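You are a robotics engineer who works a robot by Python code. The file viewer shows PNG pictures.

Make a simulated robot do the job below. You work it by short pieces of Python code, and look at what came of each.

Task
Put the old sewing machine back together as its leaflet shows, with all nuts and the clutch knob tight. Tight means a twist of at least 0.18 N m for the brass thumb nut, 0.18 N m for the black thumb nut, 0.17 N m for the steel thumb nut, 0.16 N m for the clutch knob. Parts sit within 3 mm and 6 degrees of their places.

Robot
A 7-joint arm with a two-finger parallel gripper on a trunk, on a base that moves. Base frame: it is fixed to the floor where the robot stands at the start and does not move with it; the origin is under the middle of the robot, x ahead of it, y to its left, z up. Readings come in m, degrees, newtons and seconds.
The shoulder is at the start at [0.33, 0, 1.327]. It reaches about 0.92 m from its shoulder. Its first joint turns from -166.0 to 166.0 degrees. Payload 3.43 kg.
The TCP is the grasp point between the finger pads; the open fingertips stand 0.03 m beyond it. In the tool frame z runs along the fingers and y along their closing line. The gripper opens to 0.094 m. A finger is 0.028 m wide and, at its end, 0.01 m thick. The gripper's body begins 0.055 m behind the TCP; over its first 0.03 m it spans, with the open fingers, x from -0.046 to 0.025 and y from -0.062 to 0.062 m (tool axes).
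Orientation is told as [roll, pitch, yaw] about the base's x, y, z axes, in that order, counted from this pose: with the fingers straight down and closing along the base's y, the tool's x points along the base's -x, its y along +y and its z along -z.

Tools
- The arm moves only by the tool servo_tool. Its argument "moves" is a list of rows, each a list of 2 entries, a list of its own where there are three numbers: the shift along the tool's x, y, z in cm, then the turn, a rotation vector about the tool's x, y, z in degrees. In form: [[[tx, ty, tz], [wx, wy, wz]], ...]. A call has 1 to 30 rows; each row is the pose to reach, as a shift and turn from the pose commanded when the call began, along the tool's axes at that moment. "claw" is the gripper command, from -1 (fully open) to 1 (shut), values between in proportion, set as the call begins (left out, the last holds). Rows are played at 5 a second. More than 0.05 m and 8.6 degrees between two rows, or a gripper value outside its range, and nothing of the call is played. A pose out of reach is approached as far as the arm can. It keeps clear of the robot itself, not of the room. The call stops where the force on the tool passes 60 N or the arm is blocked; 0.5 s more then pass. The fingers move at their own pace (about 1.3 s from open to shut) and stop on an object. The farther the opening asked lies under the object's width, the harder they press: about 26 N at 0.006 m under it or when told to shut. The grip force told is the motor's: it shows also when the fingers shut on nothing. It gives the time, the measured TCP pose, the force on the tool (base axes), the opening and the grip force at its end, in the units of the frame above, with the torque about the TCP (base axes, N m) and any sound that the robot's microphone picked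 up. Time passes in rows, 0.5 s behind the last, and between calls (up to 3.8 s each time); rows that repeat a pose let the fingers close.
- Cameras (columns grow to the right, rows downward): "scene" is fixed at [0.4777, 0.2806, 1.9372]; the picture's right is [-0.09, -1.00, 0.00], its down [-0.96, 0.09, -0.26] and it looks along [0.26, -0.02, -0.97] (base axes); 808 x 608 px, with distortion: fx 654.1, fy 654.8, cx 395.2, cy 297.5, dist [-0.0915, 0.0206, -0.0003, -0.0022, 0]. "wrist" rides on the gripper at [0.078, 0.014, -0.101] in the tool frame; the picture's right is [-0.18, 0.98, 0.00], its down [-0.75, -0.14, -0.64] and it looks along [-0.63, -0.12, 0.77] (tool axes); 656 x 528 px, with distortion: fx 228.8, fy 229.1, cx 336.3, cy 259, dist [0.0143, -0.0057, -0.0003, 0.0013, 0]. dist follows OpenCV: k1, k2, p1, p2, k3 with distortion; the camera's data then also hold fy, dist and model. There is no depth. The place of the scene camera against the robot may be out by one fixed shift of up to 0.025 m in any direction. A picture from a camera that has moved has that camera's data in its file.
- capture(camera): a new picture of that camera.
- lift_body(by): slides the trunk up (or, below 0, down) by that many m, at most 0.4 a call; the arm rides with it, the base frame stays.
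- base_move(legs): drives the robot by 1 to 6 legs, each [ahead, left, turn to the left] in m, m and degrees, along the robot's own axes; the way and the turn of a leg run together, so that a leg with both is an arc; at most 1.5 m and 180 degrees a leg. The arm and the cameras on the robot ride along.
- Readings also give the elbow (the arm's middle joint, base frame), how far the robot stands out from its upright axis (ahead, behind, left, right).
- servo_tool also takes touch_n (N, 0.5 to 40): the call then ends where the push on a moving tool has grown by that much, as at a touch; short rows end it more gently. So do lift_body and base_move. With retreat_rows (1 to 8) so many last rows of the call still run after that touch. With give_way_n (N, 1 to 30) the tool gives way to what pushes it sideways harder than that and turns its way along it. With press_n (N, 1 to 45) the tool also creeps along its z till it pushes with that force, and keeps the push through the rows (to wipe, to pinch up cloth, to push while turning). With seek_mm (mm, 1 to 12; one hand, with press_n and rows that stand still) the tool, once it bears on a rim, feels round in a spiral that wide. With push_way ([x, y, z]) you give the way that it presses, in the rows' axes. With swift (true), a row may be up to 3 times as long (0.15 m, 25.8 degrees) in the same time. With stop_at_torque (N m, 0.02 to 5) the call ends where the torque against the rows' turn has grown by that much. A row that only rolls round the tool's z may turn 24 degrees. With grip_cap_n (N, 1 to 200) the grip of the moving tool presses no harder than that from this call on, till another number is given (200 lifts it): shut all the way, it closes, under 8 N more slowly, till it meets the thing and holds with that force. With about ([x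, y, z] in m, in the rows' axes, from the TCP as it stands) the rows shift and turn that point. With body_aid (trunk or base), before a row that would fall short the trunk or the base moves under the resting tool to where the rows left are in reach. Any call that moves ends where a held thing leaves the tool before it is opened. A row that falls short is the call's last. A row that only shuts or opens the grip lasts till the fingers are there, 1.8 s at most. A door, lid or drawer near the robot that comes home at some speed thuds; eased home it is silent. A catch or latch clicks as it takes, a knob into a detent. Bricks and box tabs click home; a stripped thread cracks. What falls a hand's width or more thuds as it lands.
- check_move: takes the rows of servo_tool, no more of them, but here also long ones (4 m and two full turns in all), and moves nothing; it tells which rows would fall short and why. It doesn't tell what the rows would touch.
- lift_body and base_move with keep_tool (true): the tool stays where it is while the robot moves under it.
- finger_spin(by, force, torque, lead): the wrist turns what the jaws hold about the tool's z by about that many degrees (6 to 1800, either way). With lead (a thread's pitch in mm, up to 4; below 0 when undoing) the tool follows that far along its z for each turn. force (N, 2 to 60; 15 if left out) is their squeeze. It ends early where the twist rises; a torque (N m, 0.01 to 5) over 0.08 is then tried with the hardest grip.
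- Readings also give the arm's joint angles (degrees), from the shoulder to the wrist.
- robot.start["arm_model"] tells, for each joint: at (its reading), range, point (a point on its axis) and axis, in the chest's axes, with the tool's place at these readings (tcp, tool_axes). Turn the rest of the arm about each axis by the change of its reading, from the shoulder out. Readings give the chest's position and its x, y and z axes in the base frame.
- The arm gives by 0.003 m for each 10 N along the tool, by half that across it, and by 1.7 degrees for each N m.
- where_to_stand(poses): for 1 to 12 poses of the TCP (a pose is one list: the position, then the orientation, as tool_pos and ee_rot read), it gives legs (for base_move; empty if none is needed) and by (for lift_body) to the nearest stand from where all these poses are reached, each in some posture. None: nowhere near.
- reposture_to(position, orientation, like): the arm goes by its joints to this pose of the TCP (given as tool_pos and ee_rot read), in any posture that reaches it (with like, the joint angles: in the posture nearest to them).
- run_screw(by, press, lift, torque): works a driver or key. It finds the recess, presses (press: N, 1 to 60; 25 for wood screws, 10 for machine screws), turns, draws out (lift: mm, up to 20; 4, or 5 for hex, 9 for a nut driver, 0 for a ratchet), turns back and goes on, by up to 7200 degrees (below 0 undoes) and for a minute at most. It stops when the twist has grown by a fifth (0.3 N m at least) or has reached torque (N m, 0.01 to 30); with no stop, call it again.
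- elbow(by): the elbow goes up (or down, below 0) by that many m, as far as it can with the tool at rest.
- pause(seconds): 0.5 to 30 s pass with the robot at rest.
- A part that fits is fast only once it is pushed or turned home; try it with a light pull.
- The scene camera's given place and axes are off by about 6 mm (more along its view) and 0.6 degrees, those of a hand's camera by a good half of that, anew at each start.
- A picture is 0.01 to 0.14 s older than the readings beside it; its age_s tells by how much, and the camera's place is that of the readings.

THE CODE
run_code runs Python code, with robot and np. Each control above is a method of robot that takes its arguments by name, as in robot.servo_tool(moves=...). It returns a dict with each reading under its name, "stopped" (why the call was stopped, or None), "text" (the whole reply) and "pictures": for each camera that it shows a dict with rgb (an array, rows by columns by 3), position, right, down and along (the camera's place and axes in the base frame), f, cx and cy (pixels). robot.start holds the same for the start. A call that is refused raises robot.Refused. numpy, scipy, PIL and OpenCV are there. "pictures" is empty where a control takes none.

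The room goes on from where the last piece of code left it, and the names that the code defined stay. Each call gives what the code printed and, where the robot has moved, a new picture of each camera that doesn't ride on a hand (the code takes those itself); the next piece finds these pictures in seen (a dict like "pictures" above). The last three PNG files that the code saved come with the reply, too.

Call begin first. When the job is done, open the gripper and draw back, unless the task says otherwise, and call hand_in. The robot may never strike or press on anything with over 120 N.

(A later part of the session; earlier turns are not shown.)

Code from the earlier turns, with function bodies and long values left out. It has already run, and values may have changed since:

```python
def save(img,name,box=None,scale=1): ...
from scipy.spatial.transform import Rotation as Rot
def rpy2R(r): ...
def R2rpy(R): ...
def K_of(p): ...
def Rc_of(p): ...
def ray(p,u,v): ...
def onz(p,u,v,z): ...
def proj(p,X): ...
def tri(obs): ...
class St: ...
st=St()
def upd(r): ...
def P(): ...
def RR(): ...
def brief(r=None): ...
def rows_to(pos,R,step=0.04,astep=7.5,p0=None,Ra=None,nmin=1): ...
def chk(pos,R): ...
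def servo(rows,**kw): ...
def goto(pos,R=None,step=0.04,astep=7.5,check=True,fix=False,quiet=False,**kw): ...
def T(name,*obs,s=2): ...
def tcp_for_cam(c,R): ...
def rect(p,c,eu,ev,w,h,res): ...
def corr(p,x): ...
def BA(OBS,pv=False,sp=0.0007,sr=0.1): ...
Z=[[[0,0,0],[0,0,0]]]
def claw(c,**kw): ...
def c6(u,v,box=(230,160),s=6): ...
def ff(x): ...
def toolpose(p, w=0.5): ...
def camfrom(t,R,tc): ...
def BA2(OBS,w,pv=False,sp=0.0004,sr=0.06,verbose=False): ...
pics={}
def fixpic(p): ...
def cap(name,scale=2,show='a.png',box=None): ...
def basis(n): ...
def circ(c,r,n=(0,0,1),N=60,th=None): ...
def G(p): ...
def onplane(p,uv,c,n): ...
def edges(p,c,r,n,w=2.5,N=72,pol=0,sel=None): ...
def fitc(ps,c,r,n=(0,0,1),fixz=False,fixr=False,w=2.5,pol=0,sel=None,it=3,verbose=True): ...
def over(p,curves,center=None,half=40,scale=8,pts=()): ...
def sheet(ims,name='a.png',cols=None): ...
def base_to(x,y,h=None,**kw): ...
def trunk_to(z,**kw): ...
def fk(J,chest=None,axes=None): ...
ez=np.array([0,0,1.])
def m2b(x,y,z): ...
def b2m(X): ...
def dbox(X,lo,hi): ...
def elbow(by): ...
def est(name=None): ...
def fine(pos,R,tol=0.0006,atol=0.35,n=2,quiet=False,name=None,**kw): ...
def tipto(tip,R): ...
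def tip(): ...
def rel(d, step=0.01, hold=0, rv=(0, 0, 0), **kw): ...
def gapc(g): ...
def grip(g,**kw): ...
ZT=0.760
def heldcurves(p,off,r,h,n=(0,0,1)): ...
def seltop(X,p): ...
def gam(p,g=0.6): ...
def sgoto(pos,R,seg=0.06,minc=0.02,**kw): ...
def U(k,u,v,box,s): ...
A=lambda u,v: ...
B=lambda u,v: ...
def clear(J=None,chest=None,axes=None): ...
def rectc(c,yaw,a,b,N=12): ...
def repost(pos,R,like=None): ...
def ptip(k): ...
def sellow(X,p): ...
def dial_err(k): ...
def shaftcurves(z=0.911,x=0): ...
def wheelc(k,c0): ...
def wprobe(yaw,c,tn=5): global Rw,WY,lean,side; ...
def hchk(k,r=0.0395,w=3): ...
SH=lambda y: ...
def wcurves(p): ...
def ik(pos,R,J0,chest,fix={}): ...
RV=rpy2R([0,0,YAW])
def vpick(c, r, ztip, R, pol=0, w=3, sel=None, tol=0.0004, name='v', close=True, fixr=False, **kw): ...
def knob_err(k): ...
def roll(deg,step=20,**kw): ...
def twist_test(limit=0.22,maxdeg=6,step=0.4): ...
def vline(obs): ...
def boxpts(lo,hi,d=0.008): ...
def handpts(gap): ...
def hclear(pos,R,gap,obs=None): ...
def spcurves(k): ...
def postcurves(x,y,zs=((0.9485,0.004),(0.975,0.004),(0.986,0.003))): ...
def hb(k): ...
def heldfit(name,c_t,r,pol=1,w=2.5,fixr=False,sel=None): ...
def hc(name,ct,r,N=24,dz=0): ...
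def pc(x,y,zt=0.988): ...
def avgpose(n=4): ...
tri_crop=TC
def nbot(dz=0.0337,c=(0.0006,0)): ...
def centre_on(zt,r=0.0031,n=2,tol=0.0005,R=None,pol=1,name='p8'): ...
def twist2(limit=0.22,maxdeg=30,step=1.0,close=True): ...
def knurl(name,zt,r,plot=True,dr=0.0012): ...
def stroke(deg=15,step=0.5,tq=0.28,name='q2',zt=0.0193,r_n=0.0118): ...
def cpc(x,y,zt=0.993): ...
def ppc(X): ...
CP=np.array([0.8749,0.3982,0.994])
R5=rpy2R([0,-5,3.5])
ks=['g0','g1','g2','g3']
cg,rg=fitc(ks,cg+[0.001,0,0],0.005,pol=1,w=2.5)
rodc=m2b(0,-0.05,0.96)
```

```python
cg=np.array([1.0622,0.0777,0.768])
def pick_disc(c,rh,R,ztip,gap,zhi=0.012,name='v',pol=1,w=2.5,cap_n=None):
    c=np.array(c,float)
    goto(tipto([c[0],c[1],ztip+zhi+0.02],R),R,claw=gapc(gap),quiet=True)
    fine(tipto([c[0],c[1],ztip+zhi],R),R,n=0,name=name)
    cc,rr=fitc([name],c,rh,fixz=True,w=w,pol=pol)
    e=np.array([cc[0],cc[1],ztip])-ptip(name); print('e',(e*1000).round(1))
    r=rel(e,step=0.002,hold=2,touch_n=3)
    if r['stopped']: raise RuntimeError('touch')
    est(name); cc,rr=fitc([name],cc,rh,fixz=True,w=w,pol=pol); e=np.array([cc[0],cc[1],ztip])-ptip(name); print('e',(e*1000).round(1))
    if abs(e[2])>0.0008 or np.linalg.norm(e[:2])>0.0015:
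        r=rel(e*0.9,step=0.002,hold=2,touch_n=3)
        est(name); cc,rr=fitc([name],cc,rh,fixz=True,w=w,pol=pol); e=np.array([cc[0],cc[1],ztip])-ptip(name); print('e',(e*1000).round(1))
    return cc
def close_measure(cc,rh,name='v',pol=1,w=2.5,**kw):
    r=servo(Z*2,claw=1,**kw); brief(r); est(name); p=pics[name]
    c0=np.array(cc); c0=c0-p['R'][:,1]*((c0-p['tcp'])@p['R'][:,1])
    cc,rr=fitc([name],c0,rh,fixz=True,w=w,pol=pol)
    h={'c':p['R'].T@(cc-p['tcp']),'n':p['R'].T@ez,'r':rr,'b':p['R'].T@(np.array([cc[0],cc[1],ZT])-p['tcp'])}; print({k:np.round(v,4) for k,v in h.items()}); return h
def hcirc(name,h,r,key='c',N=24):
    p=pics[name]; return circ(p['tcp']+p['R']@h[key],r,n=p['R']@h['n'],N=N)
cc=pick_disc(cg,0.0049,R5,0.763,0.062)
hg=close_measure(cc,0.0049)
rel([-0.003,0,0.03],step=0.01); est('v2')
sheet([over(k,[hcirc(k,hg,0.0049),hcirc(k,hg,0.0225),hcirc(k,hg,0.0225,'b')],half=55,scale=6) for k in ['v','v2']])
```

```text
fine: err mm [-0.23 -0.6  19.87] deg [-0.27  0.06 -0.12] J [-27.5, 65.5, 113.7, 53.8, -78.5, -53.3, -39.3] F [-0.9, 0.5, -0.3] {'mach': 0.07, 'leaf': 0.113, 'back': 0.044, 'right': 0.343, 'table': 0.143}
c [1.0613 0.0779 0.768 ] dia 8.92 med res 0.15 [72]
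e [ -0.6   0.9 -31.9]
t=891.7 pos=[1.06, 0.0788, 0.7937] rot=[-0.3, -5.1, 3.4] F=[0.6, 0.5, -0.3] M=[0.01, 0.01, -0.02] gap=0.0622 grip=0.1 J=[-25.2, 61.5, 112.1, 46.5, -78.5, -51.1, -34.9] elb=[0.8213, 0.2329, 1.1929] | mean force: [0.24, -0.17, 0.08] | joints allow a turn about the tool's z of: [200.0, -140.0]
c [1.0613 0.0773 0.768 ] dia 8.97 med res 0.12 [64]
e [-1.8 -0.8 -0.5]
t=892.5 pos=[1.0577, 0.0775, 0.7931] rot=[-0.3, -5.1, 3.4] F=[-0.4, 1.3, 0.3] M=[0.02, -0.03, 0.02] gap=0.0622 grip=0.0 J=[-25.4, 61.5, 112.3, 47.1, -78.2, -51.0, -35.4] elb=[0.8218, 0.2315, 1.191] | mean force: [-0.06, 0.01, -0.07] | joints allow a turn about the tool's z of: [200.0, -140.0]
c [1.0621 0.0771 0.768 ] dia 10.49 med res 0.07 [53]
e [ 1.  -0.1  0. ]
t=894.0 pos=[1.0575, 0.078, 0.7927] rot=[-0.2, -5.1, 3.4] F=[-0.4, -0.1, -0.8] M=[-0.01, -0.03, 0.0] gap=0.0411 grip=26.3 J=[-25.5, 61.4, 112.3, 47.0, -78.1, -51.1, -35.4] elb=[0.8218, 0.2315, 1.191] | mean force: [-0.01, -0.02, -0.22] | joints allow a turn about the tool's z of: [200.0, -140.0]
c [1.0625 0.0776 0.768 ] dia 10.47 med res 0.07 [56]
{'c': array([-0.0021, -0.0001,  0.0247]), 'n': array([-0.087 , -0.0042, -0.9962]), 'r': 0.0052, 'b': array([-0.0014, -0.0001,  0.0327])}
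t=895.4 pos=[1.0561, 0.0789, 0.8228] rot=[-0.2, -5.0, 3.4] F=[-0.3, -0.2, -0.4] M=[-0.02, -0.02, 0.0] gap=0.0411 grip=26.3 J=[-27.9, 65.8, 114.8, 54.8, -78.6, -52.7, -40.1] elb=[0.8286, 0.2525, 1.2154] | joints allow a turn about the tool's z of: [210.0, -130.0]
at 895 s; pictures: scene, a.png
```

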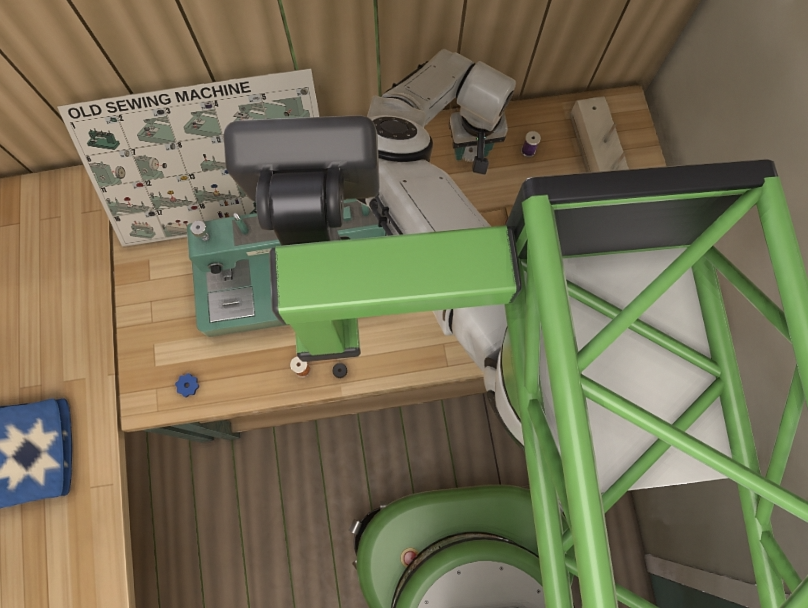

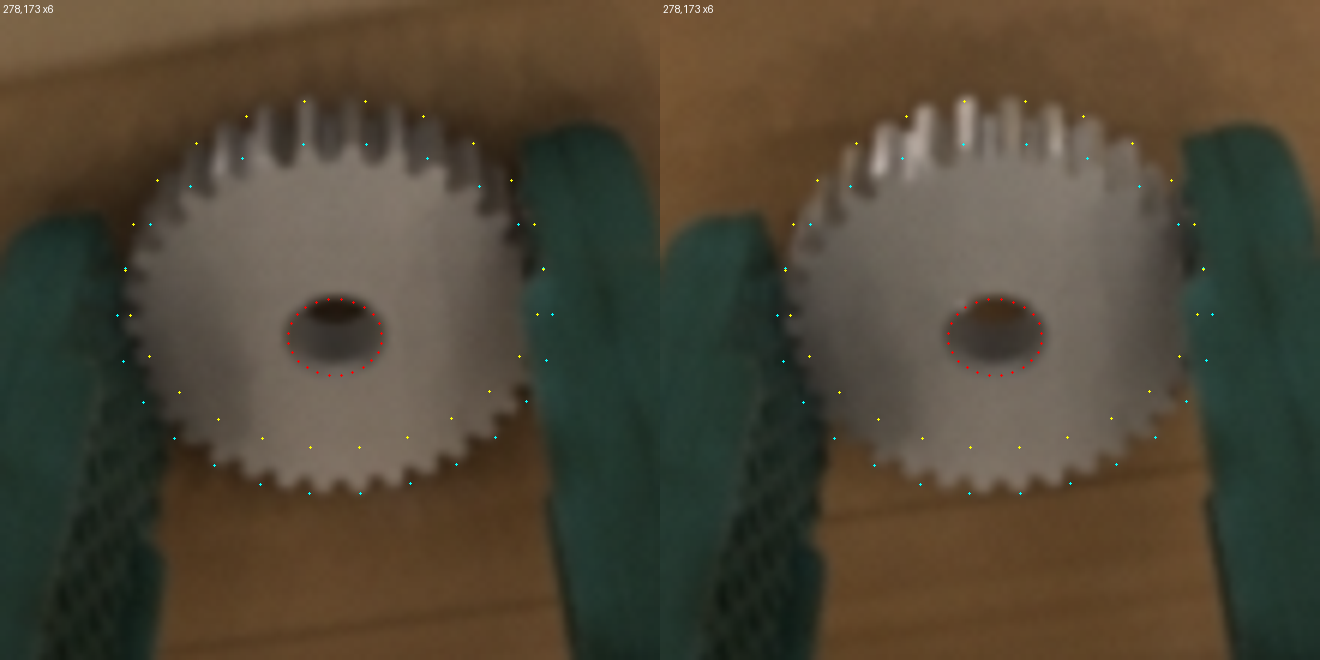

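```python
def Rz(d): return Rot.from_euler('z',d,degrees=True).as_matrix()
def levelR(h,R):
    # smallest change of R that makes the held normal vertical
    n=R@h['n']; ax=np.cross(n,ez); s=np.linalg.norm(ax)
    return Rot.from_rotvec(ax/max(s,1e-9)*np.arcsin(s)).as_matrix()@R
sgoto([1.0,0.09,0.95],R5)
sgoto([0.92,0.13,1.11],R5)
Rp=levelR(hg,Rz(90)@R5); print(R2rpy(Rp))
tp=CP+[0,0,0.04]-Rp@hg['b']
c=robot.check_move(moves=rows_to(tp,Rp,step=0.1,astep=20)); print(c['text'])
sgoto([CP[0],CP[1],1.11],R5)
sgoto(tp,Rp); est('w0')
sheet([over('w0',[hcirc('w0',hg,0.0049),hcirc('w0',hg,0.0225)]+cpc(*CP),center=[CP[0],CP[1],1.01],half=70,scale=6)])
```

```text
t=898.1 pos=[1.0017, 0.0899, 0.9499] rot=[0.3, -4.7, 3.4] F=[0.6, 0.0, -0.2] M=[0.0, 0.04, -0.01] gap=0.0411 grip=26.1 J=[-39.5, 80.6, 115.3, 86.6, -76.7, -62.1, -56.7] elb=[0.8261, 0.331, 1.3054] | joints allow a turn about the tool's z of: [230.0, -160.0]
{'mach': 0.129, 'leaf': 0.177, 'back': 0.086, 'right': 0.363, 'table': 0.269}
t=901.8 pos=[0.9196, 0.1304, 1.1092] rot=[0.0, -5.1, 3.5] F=[-0.3, 0.2, 0.1] M=[-0.01, 0.0, 0.0] gap=0.0411 grip=25.7 J=[-58.2, 82.3, 94.7, 115.0, -76.6, -86.5, -60.8] elb=[0.749, 0.4236, 1.3314] | joints allow a turn about the tool's z of: [10.0, -120.0]
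{'mach': 0.218, 'leaf': 0.26, 'back': 0.165, 'right': 0.41, 'table': 0.429}
[-0.2433 -4.9931 93.5212]
every row is in reach
t=906.1 pos=[0.8751, 0.3985, 1.1115] rot=[0.0, -5.1, 3.5] F=[-0.6, 0.9, -0.8] M=[0.04, -0.01, -0.01] gap=0.0411 grip=25.8 J=[-92.6, 82.9, 93.1, 105.2, -81.0, -83.9, -16.4] elb=[0.5419, 0.4989, 1.3279] | joints allow a turn about the tool's z of: [80.0, -160.0]
{'mach': 0.172, 'leaf': 0.199, 'back': 0.23, 'right': 0.422, 'table': 0.432}
t=910.7 pos=[0.8754, 0.3927, 1.067] rot=[-0.3, -4.7, 93.7] F=[0.6, -0.4, -0.5] M=[0.01, -0.02, 0.04] gap=0.0411 grip=26.3 J=[-89.1, 73.9, 91.2, 103.4, -69.4, -93.8, -107.5] elb=[0.5628, 0.4819, 1.2728] | joints allow a turn about the tool's z of: [100.0, -70.0]
{'mach': 0.128, 'leaf': 0.156, 'back': 0.211, 'right': 0.422, 'table': 0.388}
at 911 s; pictures: scene, a.png
```

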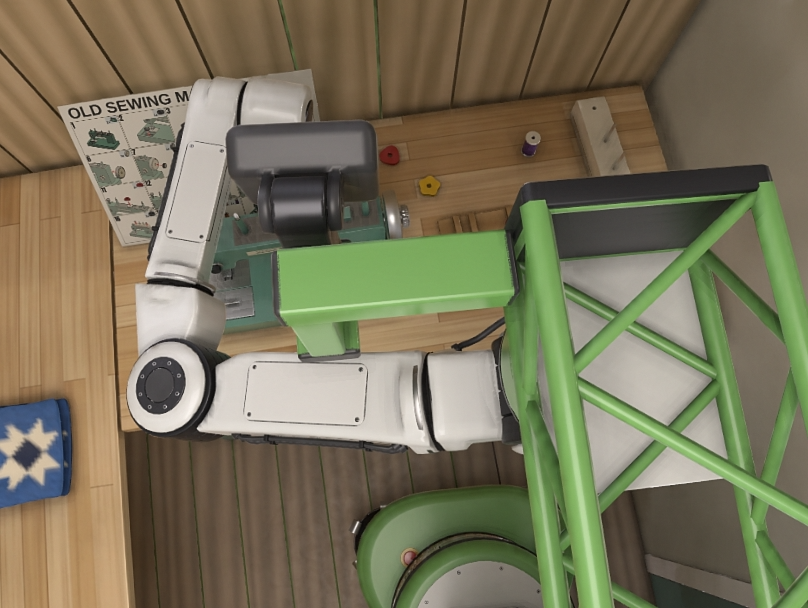

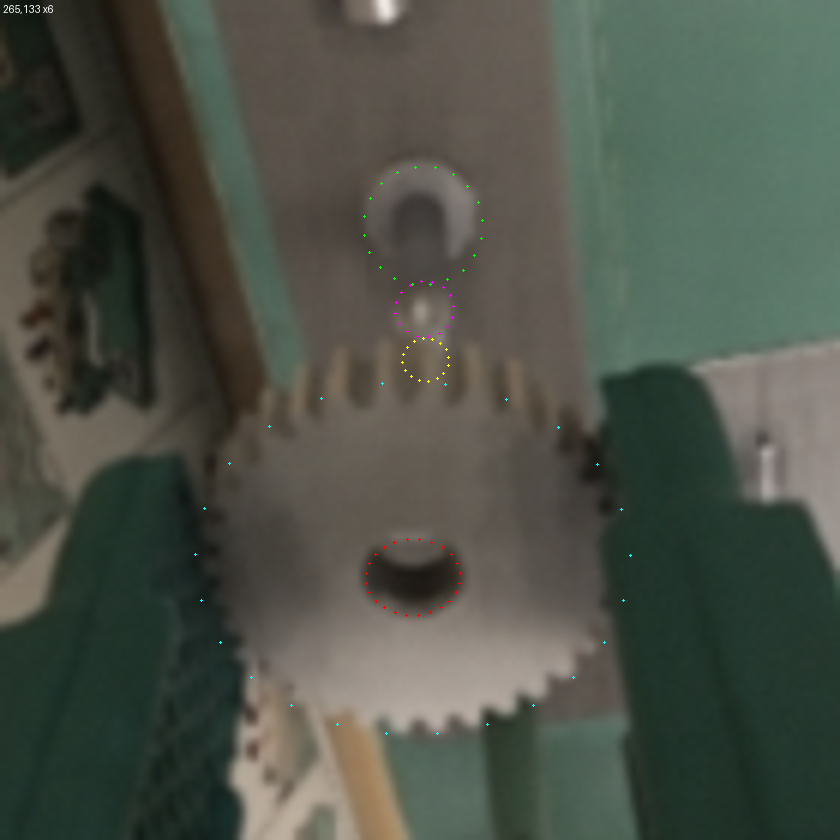

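```python
ccol,rcol=fitc(['c0','c1','c2','c3'],[CP[0],CP[1],0.9515],0.0085,pol=-1,w=2)
cc,_=fitc(['w0'],ccol,rcol,fixz=True,pol=-1,w=2)
def hb(h,name='tmp',new=True):
    if new: est(name)
    p=pics[name]; return p['tcp']+p['R']@h['b']
b=hb(hg,'w0',False); e=np.array([cc[0],cc[1],CP[2]+0.005])-b; print(b,e*1000)
rel(e,step=0.005,hold=2,touch_n=3)
b=hb(hg,'w1'); print(b)
sheet([over('w1',[hcirc('w1',hg,0.0049),hcirc('w1',hg,0.0225)]+cpc(*CP),center=[CP[0],CP[1],0.99],half=70,scale=6)])
```

```text
c [0.875  0.3979 0.9492] dia 16.88 med res 0.16 [61, 69, 56, 65]
c [0.8754 0.3983 0.9492] dia 16.79 med res 0.1 [59]
[0.8765 0.3966 1.0343] [ -1.1496   1.7137 -35.3222]
t=912.8 pos=[0.8751, 0.395, 1.0309] rot=[-0.2, -4.7, 93.6] F=[0.2, -1.0, -0.4] M=[0.0, 0.01, 0.01] gap=0.0411 grip=25.7 J=[-89.6, 71.3, 94.4, 101.6, -66.2, -90.8, -106.3] elb=[0.559, 0.4778, 1.2536] | mean force: [0.21, -0.15, -0.47] | joints allow a turn about the tool's z of: [120.0, -80.0]
[0.8751 0.3987 0.9984]
at 913 s; pictures: scene, a.png
```

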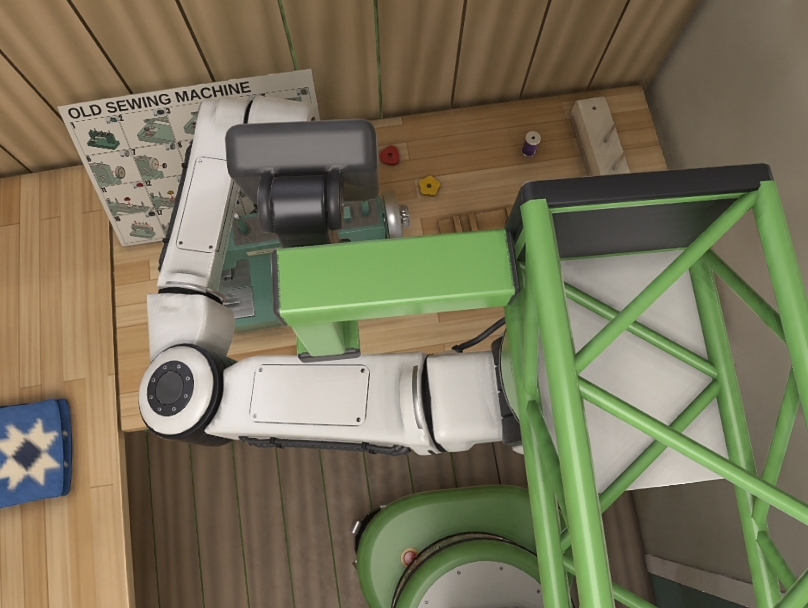

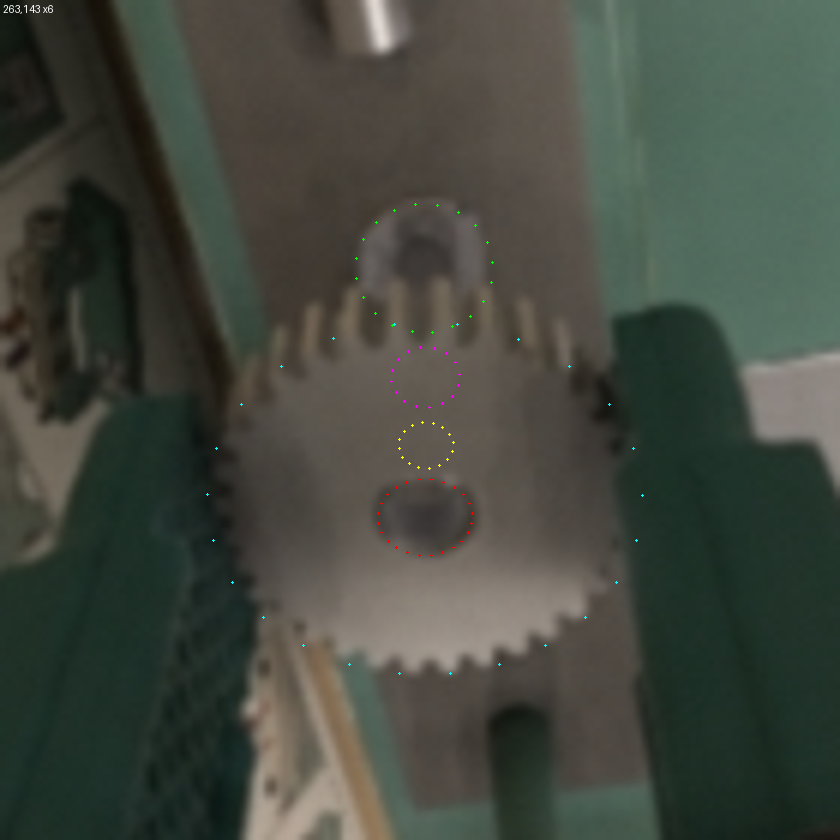

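```python
def slide(h,dz,step=0.001,touch_n=3,name='w2'):
    while dz>1e-5:
        d=min(dz,28*step); r=rel([0,0,-d],step=step,touch_n=touch_n); dz-=d
        b=hb(h,name); print('bottom',b.round(4))
        if r['stopped']: break
    return r
r=slide(hg,0.05)
sheet([over('w2',[hcirc('w2',hg,0.0049),hcirc('w2',hg,0.0225)]+cpc(*CP),center=[CP[0],CP[1],0.97],half=70,scale=6)])
```

```text
t=918.7 pos=[0.8736, 0.3949, 1.0022] rot=[-0.2, -4.7, 93.6] F=[0.8, -0.5, 0.0] M=[0.01, 0.01, 0.01] gap=0.0411 grip=25.8 J=[-89.6, 69.9, 96.9, 99.9, -64.4, -88.1, -105.8] elb=[0.5583, 0.4752, 1.246] | joints allow a turn about the tool's z of: [130.0, -90.0]
bottom [0.8745 0.3996 0.9701]
t=923.5 pos=[0.875, 0.3956, 0.9844] rot=[-0.1, -4.7, 93.6] F=[-1.0, -1.2, 0.8] M=[0.0, -0.02, 0.0] gap=0.0411 grip=26.0 J=[-89.6, 68.3, 98.0, 98.4, -62.7, -86.8, -105.1] elb=[0.5592, 0.4711, 1.2307] STOP:stopped in row 21: the force on the tool changed by as much as was asked; the commanded pose now lies on the row's line, as far along as the tool got | joints allow a turn about the tool's z of: [140.0, -90.0] | stopped in row 21: the force on the tool changed by as much as was asked; the commanded pose now lies on the row's line, as far along as the tool got
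bottom [0.8752 0.3992 0.9522]
at 923 s; pictures: scene, a.png
```

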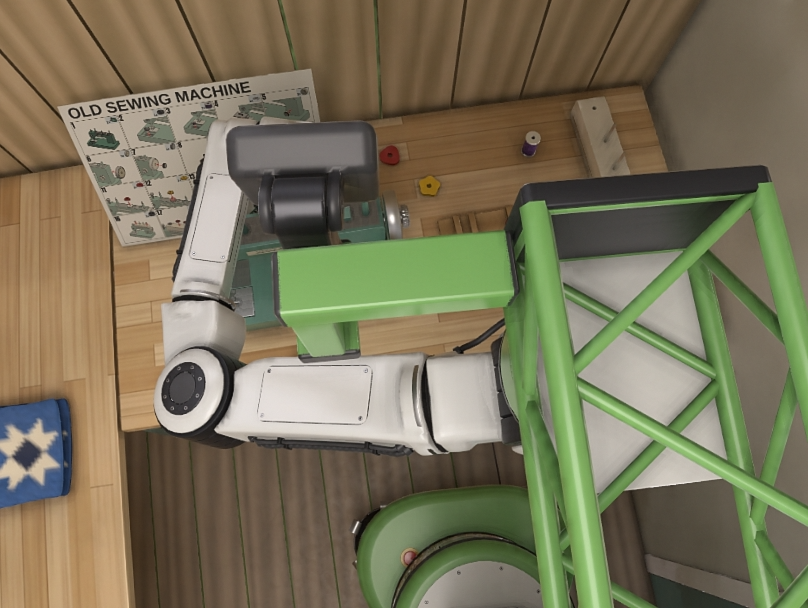

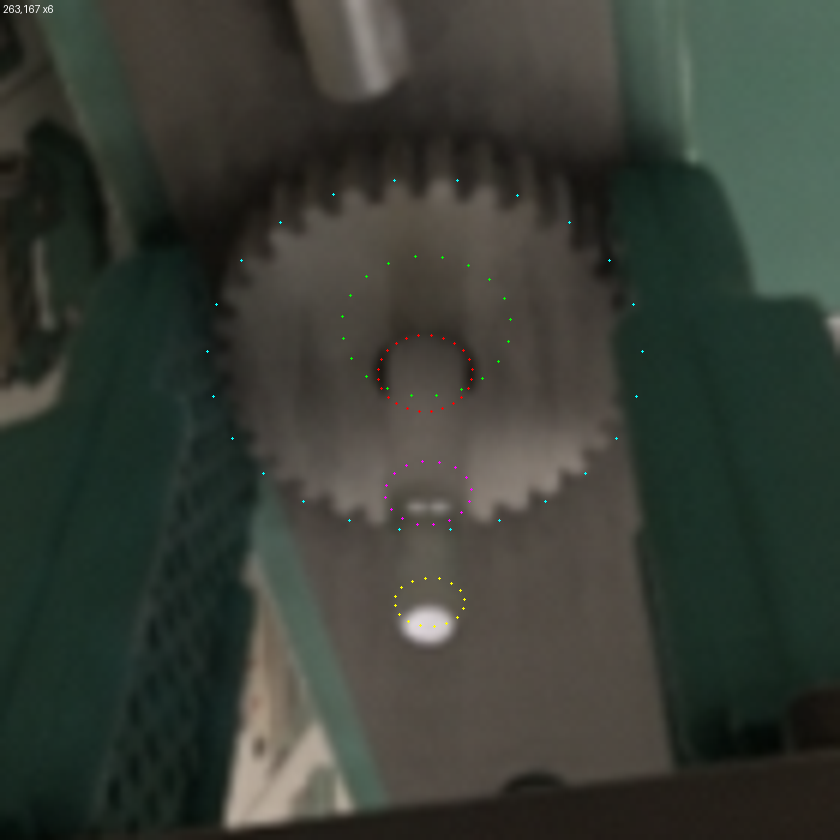

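```python
grip(0.058); est('w3')
rel([0,0,0.03],step=0.01); est('w4')
rel([0,0,0.07],step=0.02); est('w5')
sheet([over(k,cpc(*CP)+[circ([CP[0],CP[1],0.96],0.0225,N=24)],center=[CP[0],CP[1],0.975],half=45,scale=6) for k in ['w3','w4','w5']])
sgoto([CP[0],CP[1]-0.02,1.12],RV)
# leaflet's real shape from pictures
save(pics['g3']['rgb'],'b.png',scale=2)
print([k for k in pics][:200])
```

```text
t=924.2 pos=[0.8748, 0.3944, 0.9841] rot=[-0.1, -4.7, 93.6] F=[0.0, 0.7, 0.8] M=[0.01, -0.01, 0.0] gap=0.0581 grip=0.0 J=[-89.6, 68.2, 98.1, 98.5, -62.6, -86.9, -105.2] elb=[0.5623, 0.4676, 1.2351] | mean force: [-0.14, 0.44, 0.62] | joints allow a turn about the tool's z of: [140.0, -90.0]
t=925.2 pos=[0.8746, 0.3943, 1.0145] rot=[-0.1, -4.7, 93.6] F=[-0.5, -0.4, 0.1] M=[0.0, 0.04, 0.0] gap=0.0581 grip=0.2 J=[-89.7, 70.1, 95.4, 100.8, -64.9, -89.8, -105.9] elb=[0.5597, 0.4754, 1.2459] | joints allow a turn about the tool's z of: [130.0, -80.0]
t=926.4 pos=[0.875, 0.3942, 1.0847] rot=[-0.2, -4.8, 93.6] F=[0.9, 0.1, -0.1] M=[-0.05, -0.04, 0.02] gap=0.0581 grip=0.0 J=[-89.3, 75.1, 89.7, 104.3, -71.0, -95.3, -107.7] elb=[0.5625, 0.4864, 1.2825] | joints allow a turn about the tool's z of: [100.0, -70.0]
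t=930.9 pos=[0.8742, 0.3763, 1.1201] rot=[0.5, 0.0, 3.3] F=[-0.8, 0.4, 0.1] M=[0.0, 0.0, -0.04] gap=0.0581 grip=0.1 J=[-88.7, 82.6, 91.3, 105.1, -82.1, -90.8, -19.8] elb=[0.5684, 0.4948, 1.3254] | joints allow a turn about the tool's z of: [20.0, -160.0]
{'mach': 0.179, 'leaf': 0.2, 'back': 0.21, 'right': 0.423, 'table': 0.439}
['o1', 'o2', 'o3', 'o4', 'l0', 'l1', 'l2', 'm0', 'm1', 'm2', 'c0', 'c1', 'c2', 'c3', 'c4', 'c5', 'c6', 'c7', 'f0', 'f1', 'f2', 'f3', 'h1', 'h2', 'r0', 'r1', 'r2', 'r3', 'e1', 'e2', 'e3', 'k1', 'k2', 'k3', 'k4', 'k5', 'k6', 'k7', 'k8', 'k9', 'b0', 'b1', 'b2', 'b3', 'b4', 'b5', 'b6', 'b7', 'b8', 'b9', 'b10', 'b11', 'p0', 'p1', 'p2', 'p3', 'p4', 'p5', 'p6', 'p7', 'p8', 'd0', 'd1', 'd2', 'd3', 'd4', 'd5', 'd6', 'd7', 'd8', 'd9', 'd10', 'd11', 'd12', 'd13', 'd14', 'w0', 'w1', 's0', 's1', 's2', 's3', 's4', 'w2', 'w3', 'w4', 'w5', 'w6', 'w7', 'wp', 'wq', 'e83', 'e84', 'w8', 'w9', 'w10', 'w11', 'w12', 'w13', 'w14', 'w15', 'w16', 'w17', 'w18', 'n0', 'n1', 'n2', 'n3', 'n4', 'e108', 'e109', 'v', 'n5', 'n6', 'n7', 'n8', 'n9', 'n10', 'q0', 'g0', 'g1', 'g2', 'g3', 'g4', 'g5', 'g6', 'g7', 'g8', 'g9', 'g10', 'g11', 'g12', 't0', 't1', 't2', 't3', 'e144', 'e145', 'h0', 'h3', 'h4', 'h5', 'e163', 'e164', 'tmp', 'p9', 'q1', 'q2', 'q3', 'v2']
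at 931 s; pictures: scene, a.png, b.png
```

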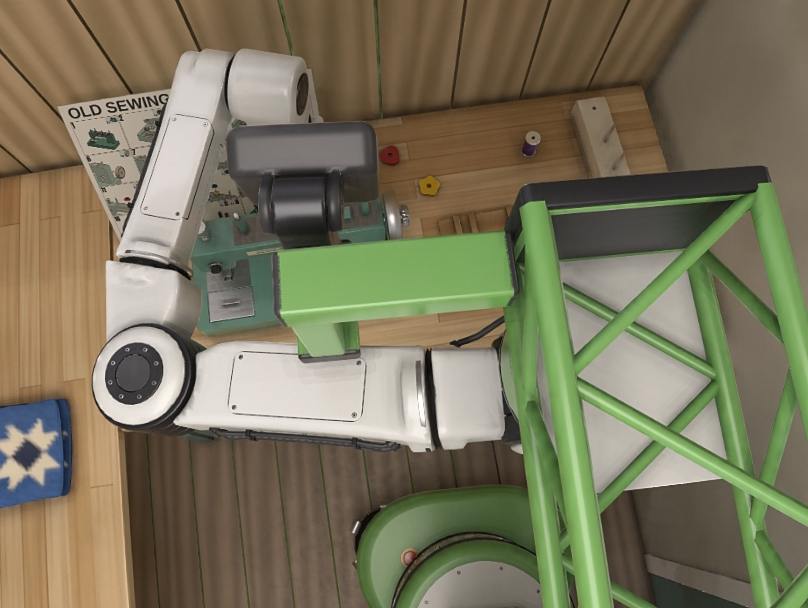

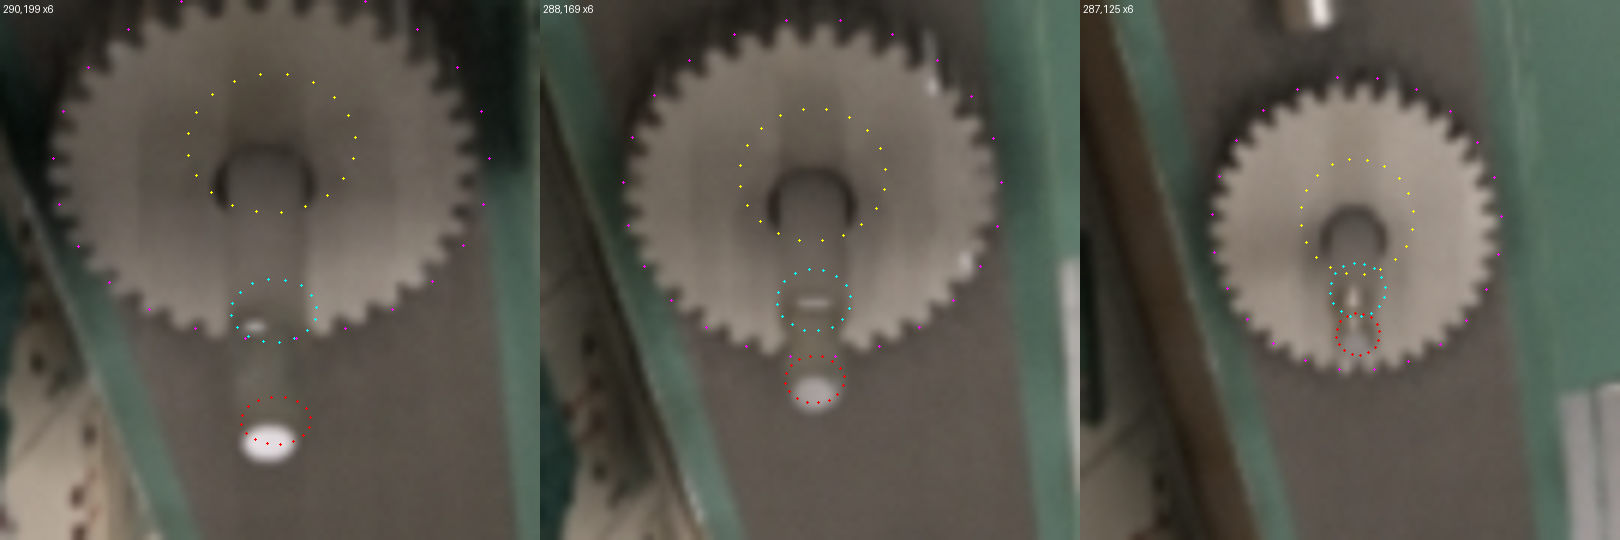

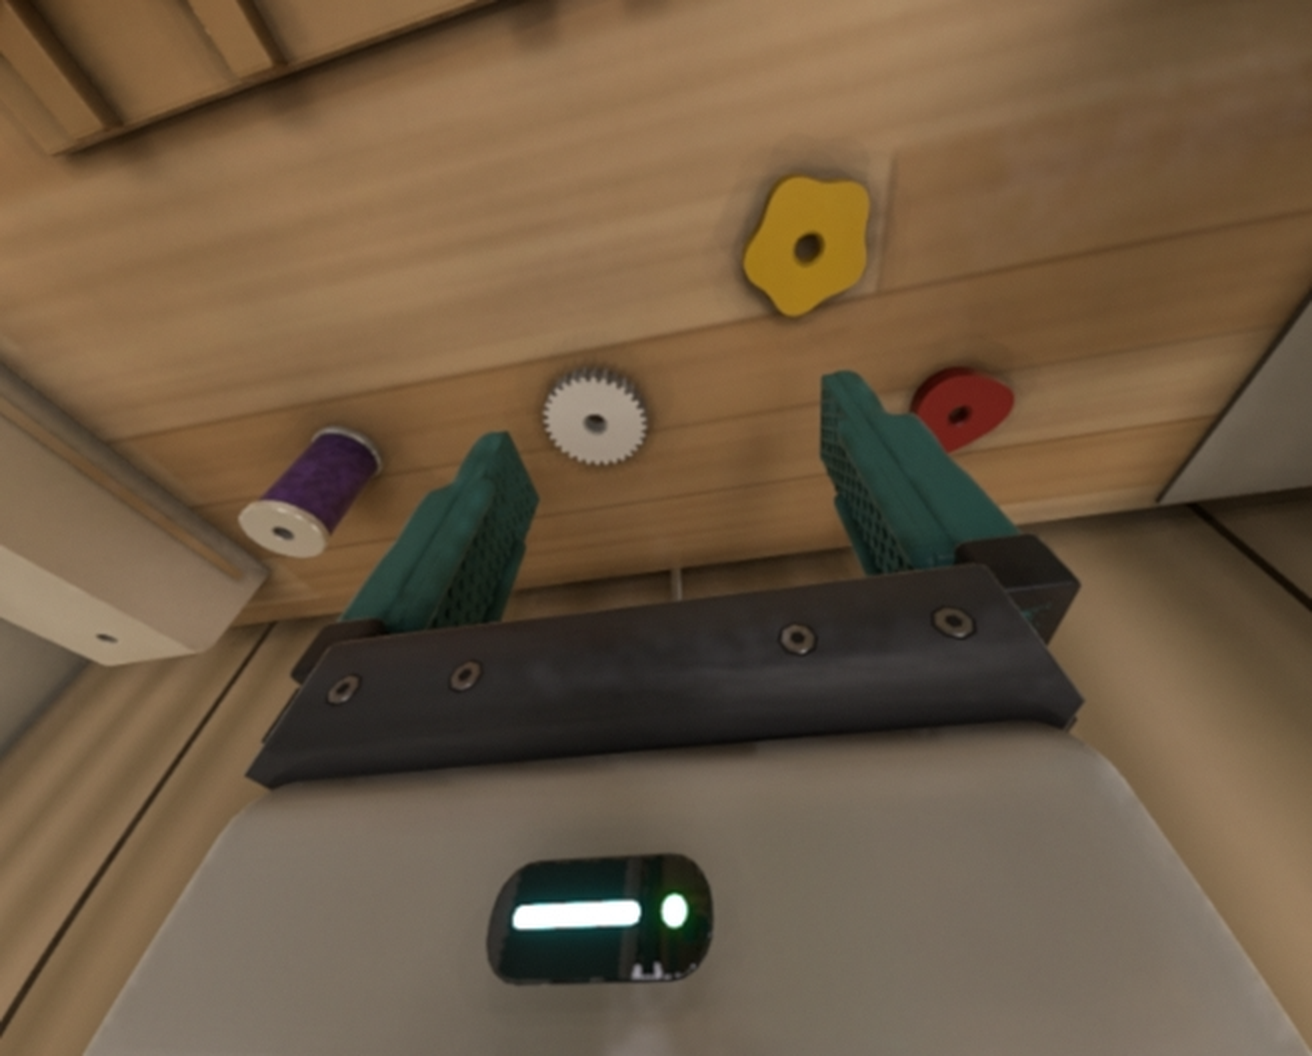

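```python
X1=tri_crop([('c0',304,149,238,327),('c1',289,63,232,279),('c2',250,123,206,315),('c3',361,104,291,304),('w3',290,199,269*8/6,443*8/6),('w4',288,169,274*8/6,393*8/6)])
for uv in [(1160,500),(1310,305)]:
    X=onz(pics['g3'],uv[0]/2,uv[1]/2,ZT); print(X,b2m(X))
sc=seen['scene']
def clearL(J,ch_):
    pt,ax,tcp,Rt=fk(J,ch_,np.eye(3)); S=[];rad=[]
    for a,b,r_ in ((pt[1],pt[3],0.07),(pt[3],pt[4],0.075),(pt[4],pt[5]-ax[5]*0.06,0.055),(pt[5],pt[6],0.055),(pt[5]-ax[5]*0.06,pt[5]+ax[5]*0.02,0.05),(pt[6],tcp-Rt[:,2]*0.12,0.06)):
        for u in np.linspace(0,1,10): S.append(a+(b-a)*u); rad.append(r_)
    Sm=b2m(np.array(S)); rad=np.array(rad)
    W=np.array([[x,y,z] for y in np.arange(-0.06,0.1,0.01) for u in np.linspace(0,1,28) for x,z in [(0.065+0.16*u,0.76+0.275*u),(0.225+0.05*u,1.035-0.275*u)]])
    return round(float((np.linalg.norm(Sm[:,None]-W[None],axis=2)-rad[:,None]).min()),3)
X=[1.0787,0.235,0.762]
for bx,by in [(0.19,0.13),(0.22,0.02),(0.27,0.02)]:
    ch_=np.array([bx+0.33,by,1.39])
    for pit,yw in [(-5,3.5),(-8,45),(-8,60),(-12,60)]:
        R=rpy2R([0,pit,yw]); out=[]
        for j2 in (55,65,75):
            J,e=ik(tipto(X,R),R,[-35,60,112,47,-78,-51,-35-yw],ch_,fix={1:j2}); c=clear(J,ch_,np.eye(3)); out.append((round(e,1),c['mach'],clearL(J,ch_),c['back']))
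        print((bx,by),pit,yw,out,J.round(0))
```

```text
[0.875  0.3983 0.9959] res px [ 0.37  0.79  0.26 -0.09 -0.49  0.46  0.61  0.68  1.13 -0.75  0.05 -0.07]
[1.1536 0.3633 0.76  ] [ 0.2764 -0.0521  0.76  ]
[1.0512 0.3585 0.76  ] [ 0.174  -0.0507  0.76  ]
(0.19, 0.13) -5 3.5 [(0.0, 0.016, 0.004, 0.047), (0.0, 0.047, 0.004, 0.047), (0.0, 0.063, 0.011, 0.049)] [ -20.   75.  174.   44. -170.  -26.   10.]
(0.19, 0.13) -8 45 [(0.0, 0.017, 0.027, 0.043), (0.0, 0.052, 0.027, 0.041), (0.0, 0.069, 0.027, 0.051)] [ -19.   75.  172.   43. -154.  -27.  -46.]
(0.19, 0.13) -8 60 [(0.0, 0.018, 0.031, 0.037), (0.0, 0.057, 0.032, 0.035), (0.0, 0.075, 0.032, 0.047)] [ -16.   75.  177.   42. -162.  -28.  -59.]
(0.19, 0.13) -12 60 [(0.0, 0.018, 0.048, 0.04), (0.0, 0.058, 0.049, 0.037), (0.0, 0.069, 0.047, 0.046)] [ -16.   75.  172.   42. -145.  -28.  -71.]
(0.22, 0.02) -5 3.5 [(0.0, 0.007, 0.009, 0.049), (0.0, 0.037, 0.009, 0.049), (0.0, 0.048, 0.023, 0.049)] [ -31.   75.  176.   45. -177.  -26.   26.]
(0.22, 0.02) -8 45 [(0.0, 0.013, 0.028, 0.051), (0.0, 0.045, 0.027, 0.051), (0.0, 0.061, 0.032, 0.051)] [ -31.   75.  171.   44. -155.  -25.  -33.]
(0.22, 0.02) -8 60 [(0.0, 0.02, 0.032, 0.047), (0.0, 0.051, 0.031, 0.047), (0.0, 0.067, 0.036, 0.047)] [ -29.   75.  175.   43. -159.  -27.  -48.]
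(0.22, 0.02) -12 60 [(0.0, 0.02, 0.047, 0.052), (0.0, 0.052, 0.047, 0.047), (0.0, 0.069, 0.047, 0.053)] [ -30.   75.  168.   43. -140.  -26.  -62.]
(0.27, 0.02) -5 3.5 [(0.0, 0.009, 0.005, 0.049), (0.0, 0.042, 0.004, 0.048), (0.0, 0.071, 0.006, 0.049)] [ -45.   75.  154.   52. -128.  -27.    1.]
(0.27, 0.02) -8 45 [(0.0, 0.012, 0.027, 0.047), (0.0, 0.047, 0.027, 0.042), (0.0, 0.069, 0.027, 0.043)] [ -44.   75.  150.   53. -109.  -29.  -57.]
(0.27, 0.02) -8 60 [(0.0, 0.013, 0.031, 0.04), (0.0, 0.053, 0.032, 0.035), (0.0, 0.075, 0.032, 0.036)] [ -42.   75.  151.   52. -110.  -31.  -72.]
(0.27, 0.02) -12 60 [(0.0, 0.013, 0.047, 0.044), (0.0, 0.052, 0.049, 0.037), (0.0, 0.069, 0.05, 0.034)] [-42.  75. 148.  54. -96. -32. -84.]
at 931 s; pictures: none, as the robot has not moved
```

```python
CP=np.array([0.8751,0.3983,0.996])
def clr():
    c=clear(); c['leafW']=clearL(st.r['joint angles'],np.array(st.r['chest position'])); return c
sgoto([0.90,0.24,1.12],RV)
base_to(0.22,0.02)
Rr=rpy2R([0,-12,60]); cr=np.array([1.0787,0.235,0.767])
sgoto(tipto([1.02,0.16,0.98],Rr),Rr); print(clr())
sgoto(tipto([1.05,0.19,0.88],Rr),Rr); print(clr()); est('r0')
sheet([over('r0',[circ(cr,0.005,N=16),circ(cr,0.02,N=24)],half=50,scale=6)])
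```

```text
t=933.4 pos=[0.9003, 0.238, 1.1216] rot=[-0.1, 0.1, 3.6] F=[-1.0, 0.4, 0.3] M=[0.02, 0.02, 0.02] gap=0.0581 grip=0.1 J=[-73.1, 79.8, 89.8, 112.4, -80.8, -94.0, -42.5] elb=[0.6613, 0.4678, 1.309] | joints allow a turn about the tool's z of: [50.0, -130.0]
{'mach': 0.186, 'leaf': 0.218, 'back': 0.171, 'right': 0.422, 'table': 0.442}
t=934.8 pos=[0.9308, 0.128, 1.121] rot=[-0.2, 0.1, 3.6] F=[0.4, -0.6, -0.1] M=[0.02, 0.0, 0.01] gap=0.0581 grip=0.0 J=[-73.2, 79.8, 89.8, 112.4, -80.8, -94.0, -42.4] elb=[0.6926, 0.3595, 1.3089]
[0.2227, 0.022, 0.1] [0.5501, 0.0193, 1.3734] [0.798, 0.45, 0.416, 0.325]
t=937.9 pos=[1.0178, 0.1557, 1.0086] rot=[0.4, -12.2, 59.6] F=[0.0, -0.6, -0.6] M=[-0.02, 0.01, -0.03] gap=0.0581 grip=0.0 J=[-64.6, 68.7, 92.6, 96.0, -56.4, -90.5, -91.7] elb=[0.7317, 0.3165, 1.2388] | joints allow a turn about the tool's z of: [120.0, -110.0]
{'mach': 0.132, 'leaf': 0.184, 'back': 0.089, 'right': 0.311, 'table': 0.327}
{'mach': 0.132, 'leaf': 0.184, 'back': 0.089, 'right': 0.311, 'table': 0.327, 'leafW': 0.198}
t=939.6 pos=[1.0459, 0.1859, 0.9091] rot=[-0.2, -11.8, 60.2] F=[-0.6, -0.4, 0.2] M=[-0.01, -0.02, -0.01] gap=0.0581 grip=0.0 J=[-62.0, 62.3, 95.6, 78.9, -51.6, -78.1, -83.0] elb=[0.7347, 0.2866, 1.1988] | joints allow a turn about the tool's z of: [260.0, -120.0]
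{'mach': 0.07, 'leaf': 0.109, 'back': 0.067, 'right': 0.311, 'table': 0.227}
{'mach': 0.07, 'leaf': 0.109, 'back': 0.067, 'right': 0.311, 'table': 0.227, 'leafW': 0.125}
at 940 s; pictures: scene, a.png
```

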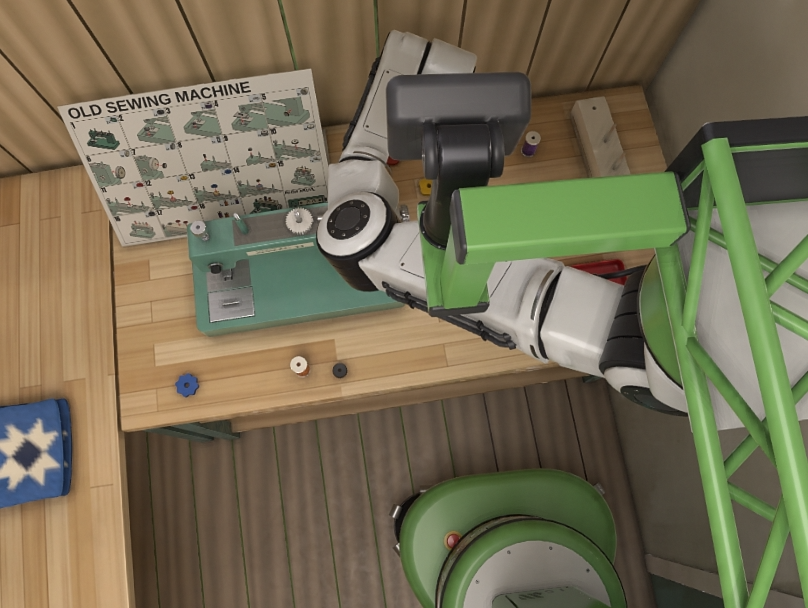

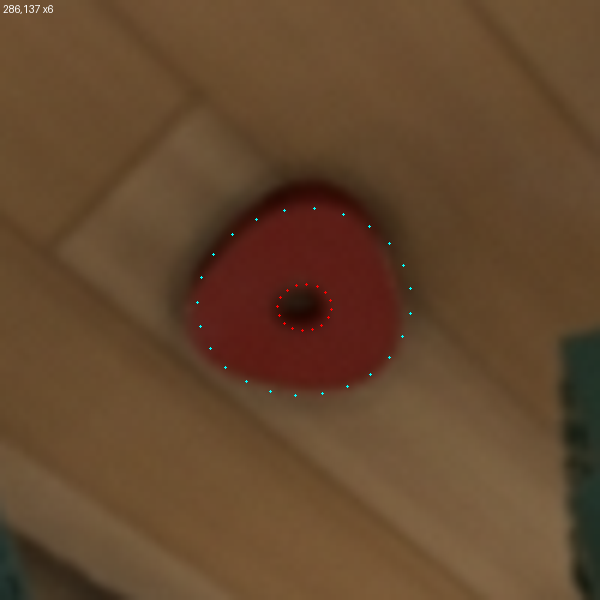

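```python
elbow(0.08); print(clr())
sgoto(tipto([cr[0]-0.005,cr[1]-0.01,0.83],Rr),Rr,minc=0.01); elbow(0.04); print(clr()); est('r1')
goto(tipto([cr[0],cr[1],0.795],Rr),Rr,touch_n=6); print(clr()); est('r2')
cr2,rr_=fitc(['r0','r1','r2'],cr,0.0047,pol=1,w=2.5,fixz=True)
sheet([over(k,[circ(cr2,rr_,N=16),circ(cr2,0.02,N=24),circ([cr2[0],cr2[1],ZT],0.02,N=24)],center=cr2,half=50,scale=5) for k in ['r0','r1','r2']])
```

```text
t=940.8 pos=[1.0463, 0.1859, 0.909] rot=[-0.3, -11.9, 60.2] F=[0.0, 0.0, 0.7] M=[0.02, 0.0, -0.03] gap=0.0581 grip=0.1 J=[-55.7, 77.4, 115.3, 76.8, -69.0, -62.3, -92.1] elb=[0.7811, 0.2968, 1.2783]
{'mach': 0.083, 'leaf': 0.125, 'back': 0.059, 'right': 0.31, 'table': 0.227}
{'mach': 0.083, 'leaf': 0.125, 'back': 0.059, 'right': 0.31, 'table': 0.227, 'leafW': 0.128}
t=942.0 pos=[1.071, 0.2208, 0.8602] rot=[-0.1, -12.2, 60.1] F=[-0.1, -0.5, 0.8] M=[0.02, -0.03, 0.01] gap=0.0581 grip=0.2 J=[-52.6, 71.6, 115.0, 60.9, -70.6, -57.1, -81.4] elb=[0.7851, 0.2742, 1.2435] | joints allow a turn about the tool's z of: [250.0, -120.0]
{'mach': 0.073, 'leaf': 0.073, 'back': 0.042, 'right': 0.31, 'table': 0.177}
t=943.1 pos=[1.0711, 0.2209, 0.8605] rot=[-0.1, -12.3, 60.0] F=[-0.5, -0.5, -0.1] M=[0.04, -0.02, 0.0] gap=0.0581 grip=0.1 J=[-46.9, 79.1, 130.7, 60.1, -85.6, -47.0, -83.9] elb=[0.8151, 0.2598, 1.2827]
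{'mach': 0.072, 'leaf': 0.075, 'back': 0.04, 'right': 0.311, 'table': 0.176}
{'mach': 0.072, 'leaf': 0.075, 'back': 0.04, 'right': 0.311, 'table': 0.176, 'leafW': 0.07}
t=945.1 pos=[1.0742, 0.2304, 0.8234] rot=[-0.2, -11.8, 60.2] F=[-0.1, -0.4, -0.4] M=[-0.01, 0.03, -0.01] gap=0.0581 grip=0.1 J=[-47.0, 71.9, 125.6, 51.3, -82.9, -47.5, -77.2] elb=[0.8082, 0.2503, 1.2383] | joints allow a turn about the tool's z of: [250.0, -100.0]
{'mach': 0.071, 'leaf': 0.053, 'back': 0.042, 'right': 0.311, 'table': 0.14, 'leafW': 0.051}
c [1.0792 0.2346 0.767 ] dia 8.69 med res 0.25 [72, 60, 67]
at 945 s; pictures: scene, a.png
```

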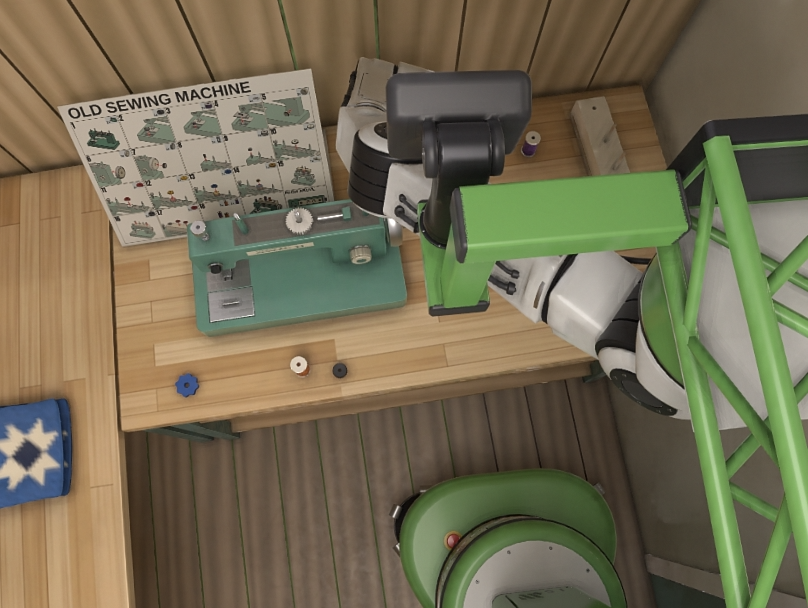

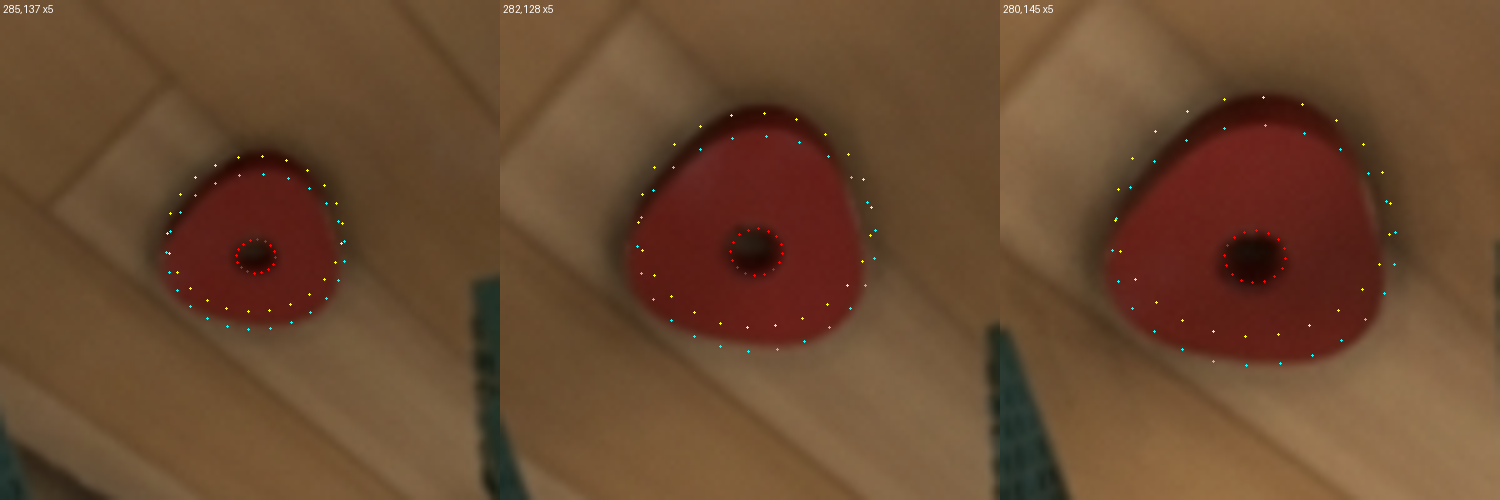

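```python
fwd=np.array([np.cos(np.radians(60)),np.sin(np.radians(60)),0])
cc,_=fitc(['r2'],cr2,0.0047,pol=1,fixz=True)
goal=np.array([cc[0],cc[1],0.7655])+0.003*fwd
e=goal-ptip('r2'); print(e*1000)
rel(e,step=0.003,hold=2,touch_n=3); est('r3'); print(ptip('r3'),clr())
cc,_=fitc(['r3'],cc,0.0047,pol=1,fixz=True)
goal=np.array([cc[0],cc[1],0.7640])+0.003*fwd; e=goal-ptip('r3'); print(e*1000)
rel([0,0,e[2]],step=0.001,hold=2,touch_n=3); est('r3'); print(ptip('r3'))
hr=close_measure(cc,0.0047)
rel([-0.002,-0.003,0.03],step=0.01); est('v2')
sheet([over(k,[hcirc(k,hr,0.0047),hcirc(k,hr,0.02),hcirc(k,hr,0.02,'b')],half=55,scale=6) for k in ['v','v2']])
```

```text
c [1.0796 0.2349 0.767 ] dia 8.63 med res 0.09 [65]
[  2.5847   2.1497 -28.1542]
t=947.6 pos=[1.0768, 0.2321, 0.7956] rot=[-0.2, -11.8, 60.2] F=[0.5, -0.4, -0.7] M=[0.01, 0.01, -0.01] gap=0.0581 grip=0.1 J=[-44.8, 67.2, 123.7, 43.2, -83.5, -46.1, -72.4] elb=[0.8109, 0.2315, 1.2107] | mean force: [-0.05, -0.18, -0.17] | joints allow a turn about the tool's z of: [240.0, -100.0]
[1.0806 0.237  0.766 ] {'mach': 0.051, 'leaf': 0.047, 'back': 0.043, 'right': 0.311, 'table': 0.112, 'leafW': 0.044}
c [1.0797 0.2361 0.767 ] dia 10.48 med res 0.08 [72]
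[ 0.622   1.7828 -2.0485]
t=948.9 pos=[1.0769, 0.2314, 0.7935] rot=[-0.2, -11.8, 60.2] F=[-0.8, 0.1, -0.5] M=[0.02, -0.01, -0.01] gap=0.0581 grip=0.0 J=[-44.6, 66.9, 123.5, 42.7, -83.6, -46.0, -72.0] elb=[0.8091, 0.2291, 1.209] | mean force: [0.14, -0.15, -0.53] | joints allow a turn about the tool's z of: [240.0, -100.0]
[1.0811 0.2365 0.7639]
t=950.0 pos=[1.077, 0.2316, 0.7932] rot=[-0.1, -11.7, 60.2] F=[-0.4, 0.6, 1.1] M=[0.01, -0.02, -0.02] gap=0.0394 grip=26.0 J=[-44.6, 66.8, 123.3, 42.5, -83.5, -46.0, -71.8] elb=[0.811, 0.2319, 1.2086] | mean force: [0.08, 0.09, -0.09] | joints allow a turn about the tool's z of: [240.0, -100.0]
c [1.08   0.2346 0.767 ] dia 10.49 med res 0.12 [70]
{'c': array([ 0.0017, -0.    ,  0.0262]), 'n': array([-0.203 , -0.0037, -0.9792]), 'r': 0.0052, 'b': array([0.0031, 0.    , 0.033 ])}
t=951.3 pos=[1.0755, 0.2278, 0.825] rot=[-0.1, -11.7, 60.2] F=[0.1, 0.1, 0.0] M=[0.03, 0.0, 0.01] gap=0.0394 grip=25.8 J=[-47.2, 71.1, 123.8, 50.9, -81.5, -48.4, -76.9] elb=[0.8051, 0.2503, 1.2384] | joints allow a turn about the tool's z of: [250.0, -100.0]
at 951 s; pictures: scene, a.png
```

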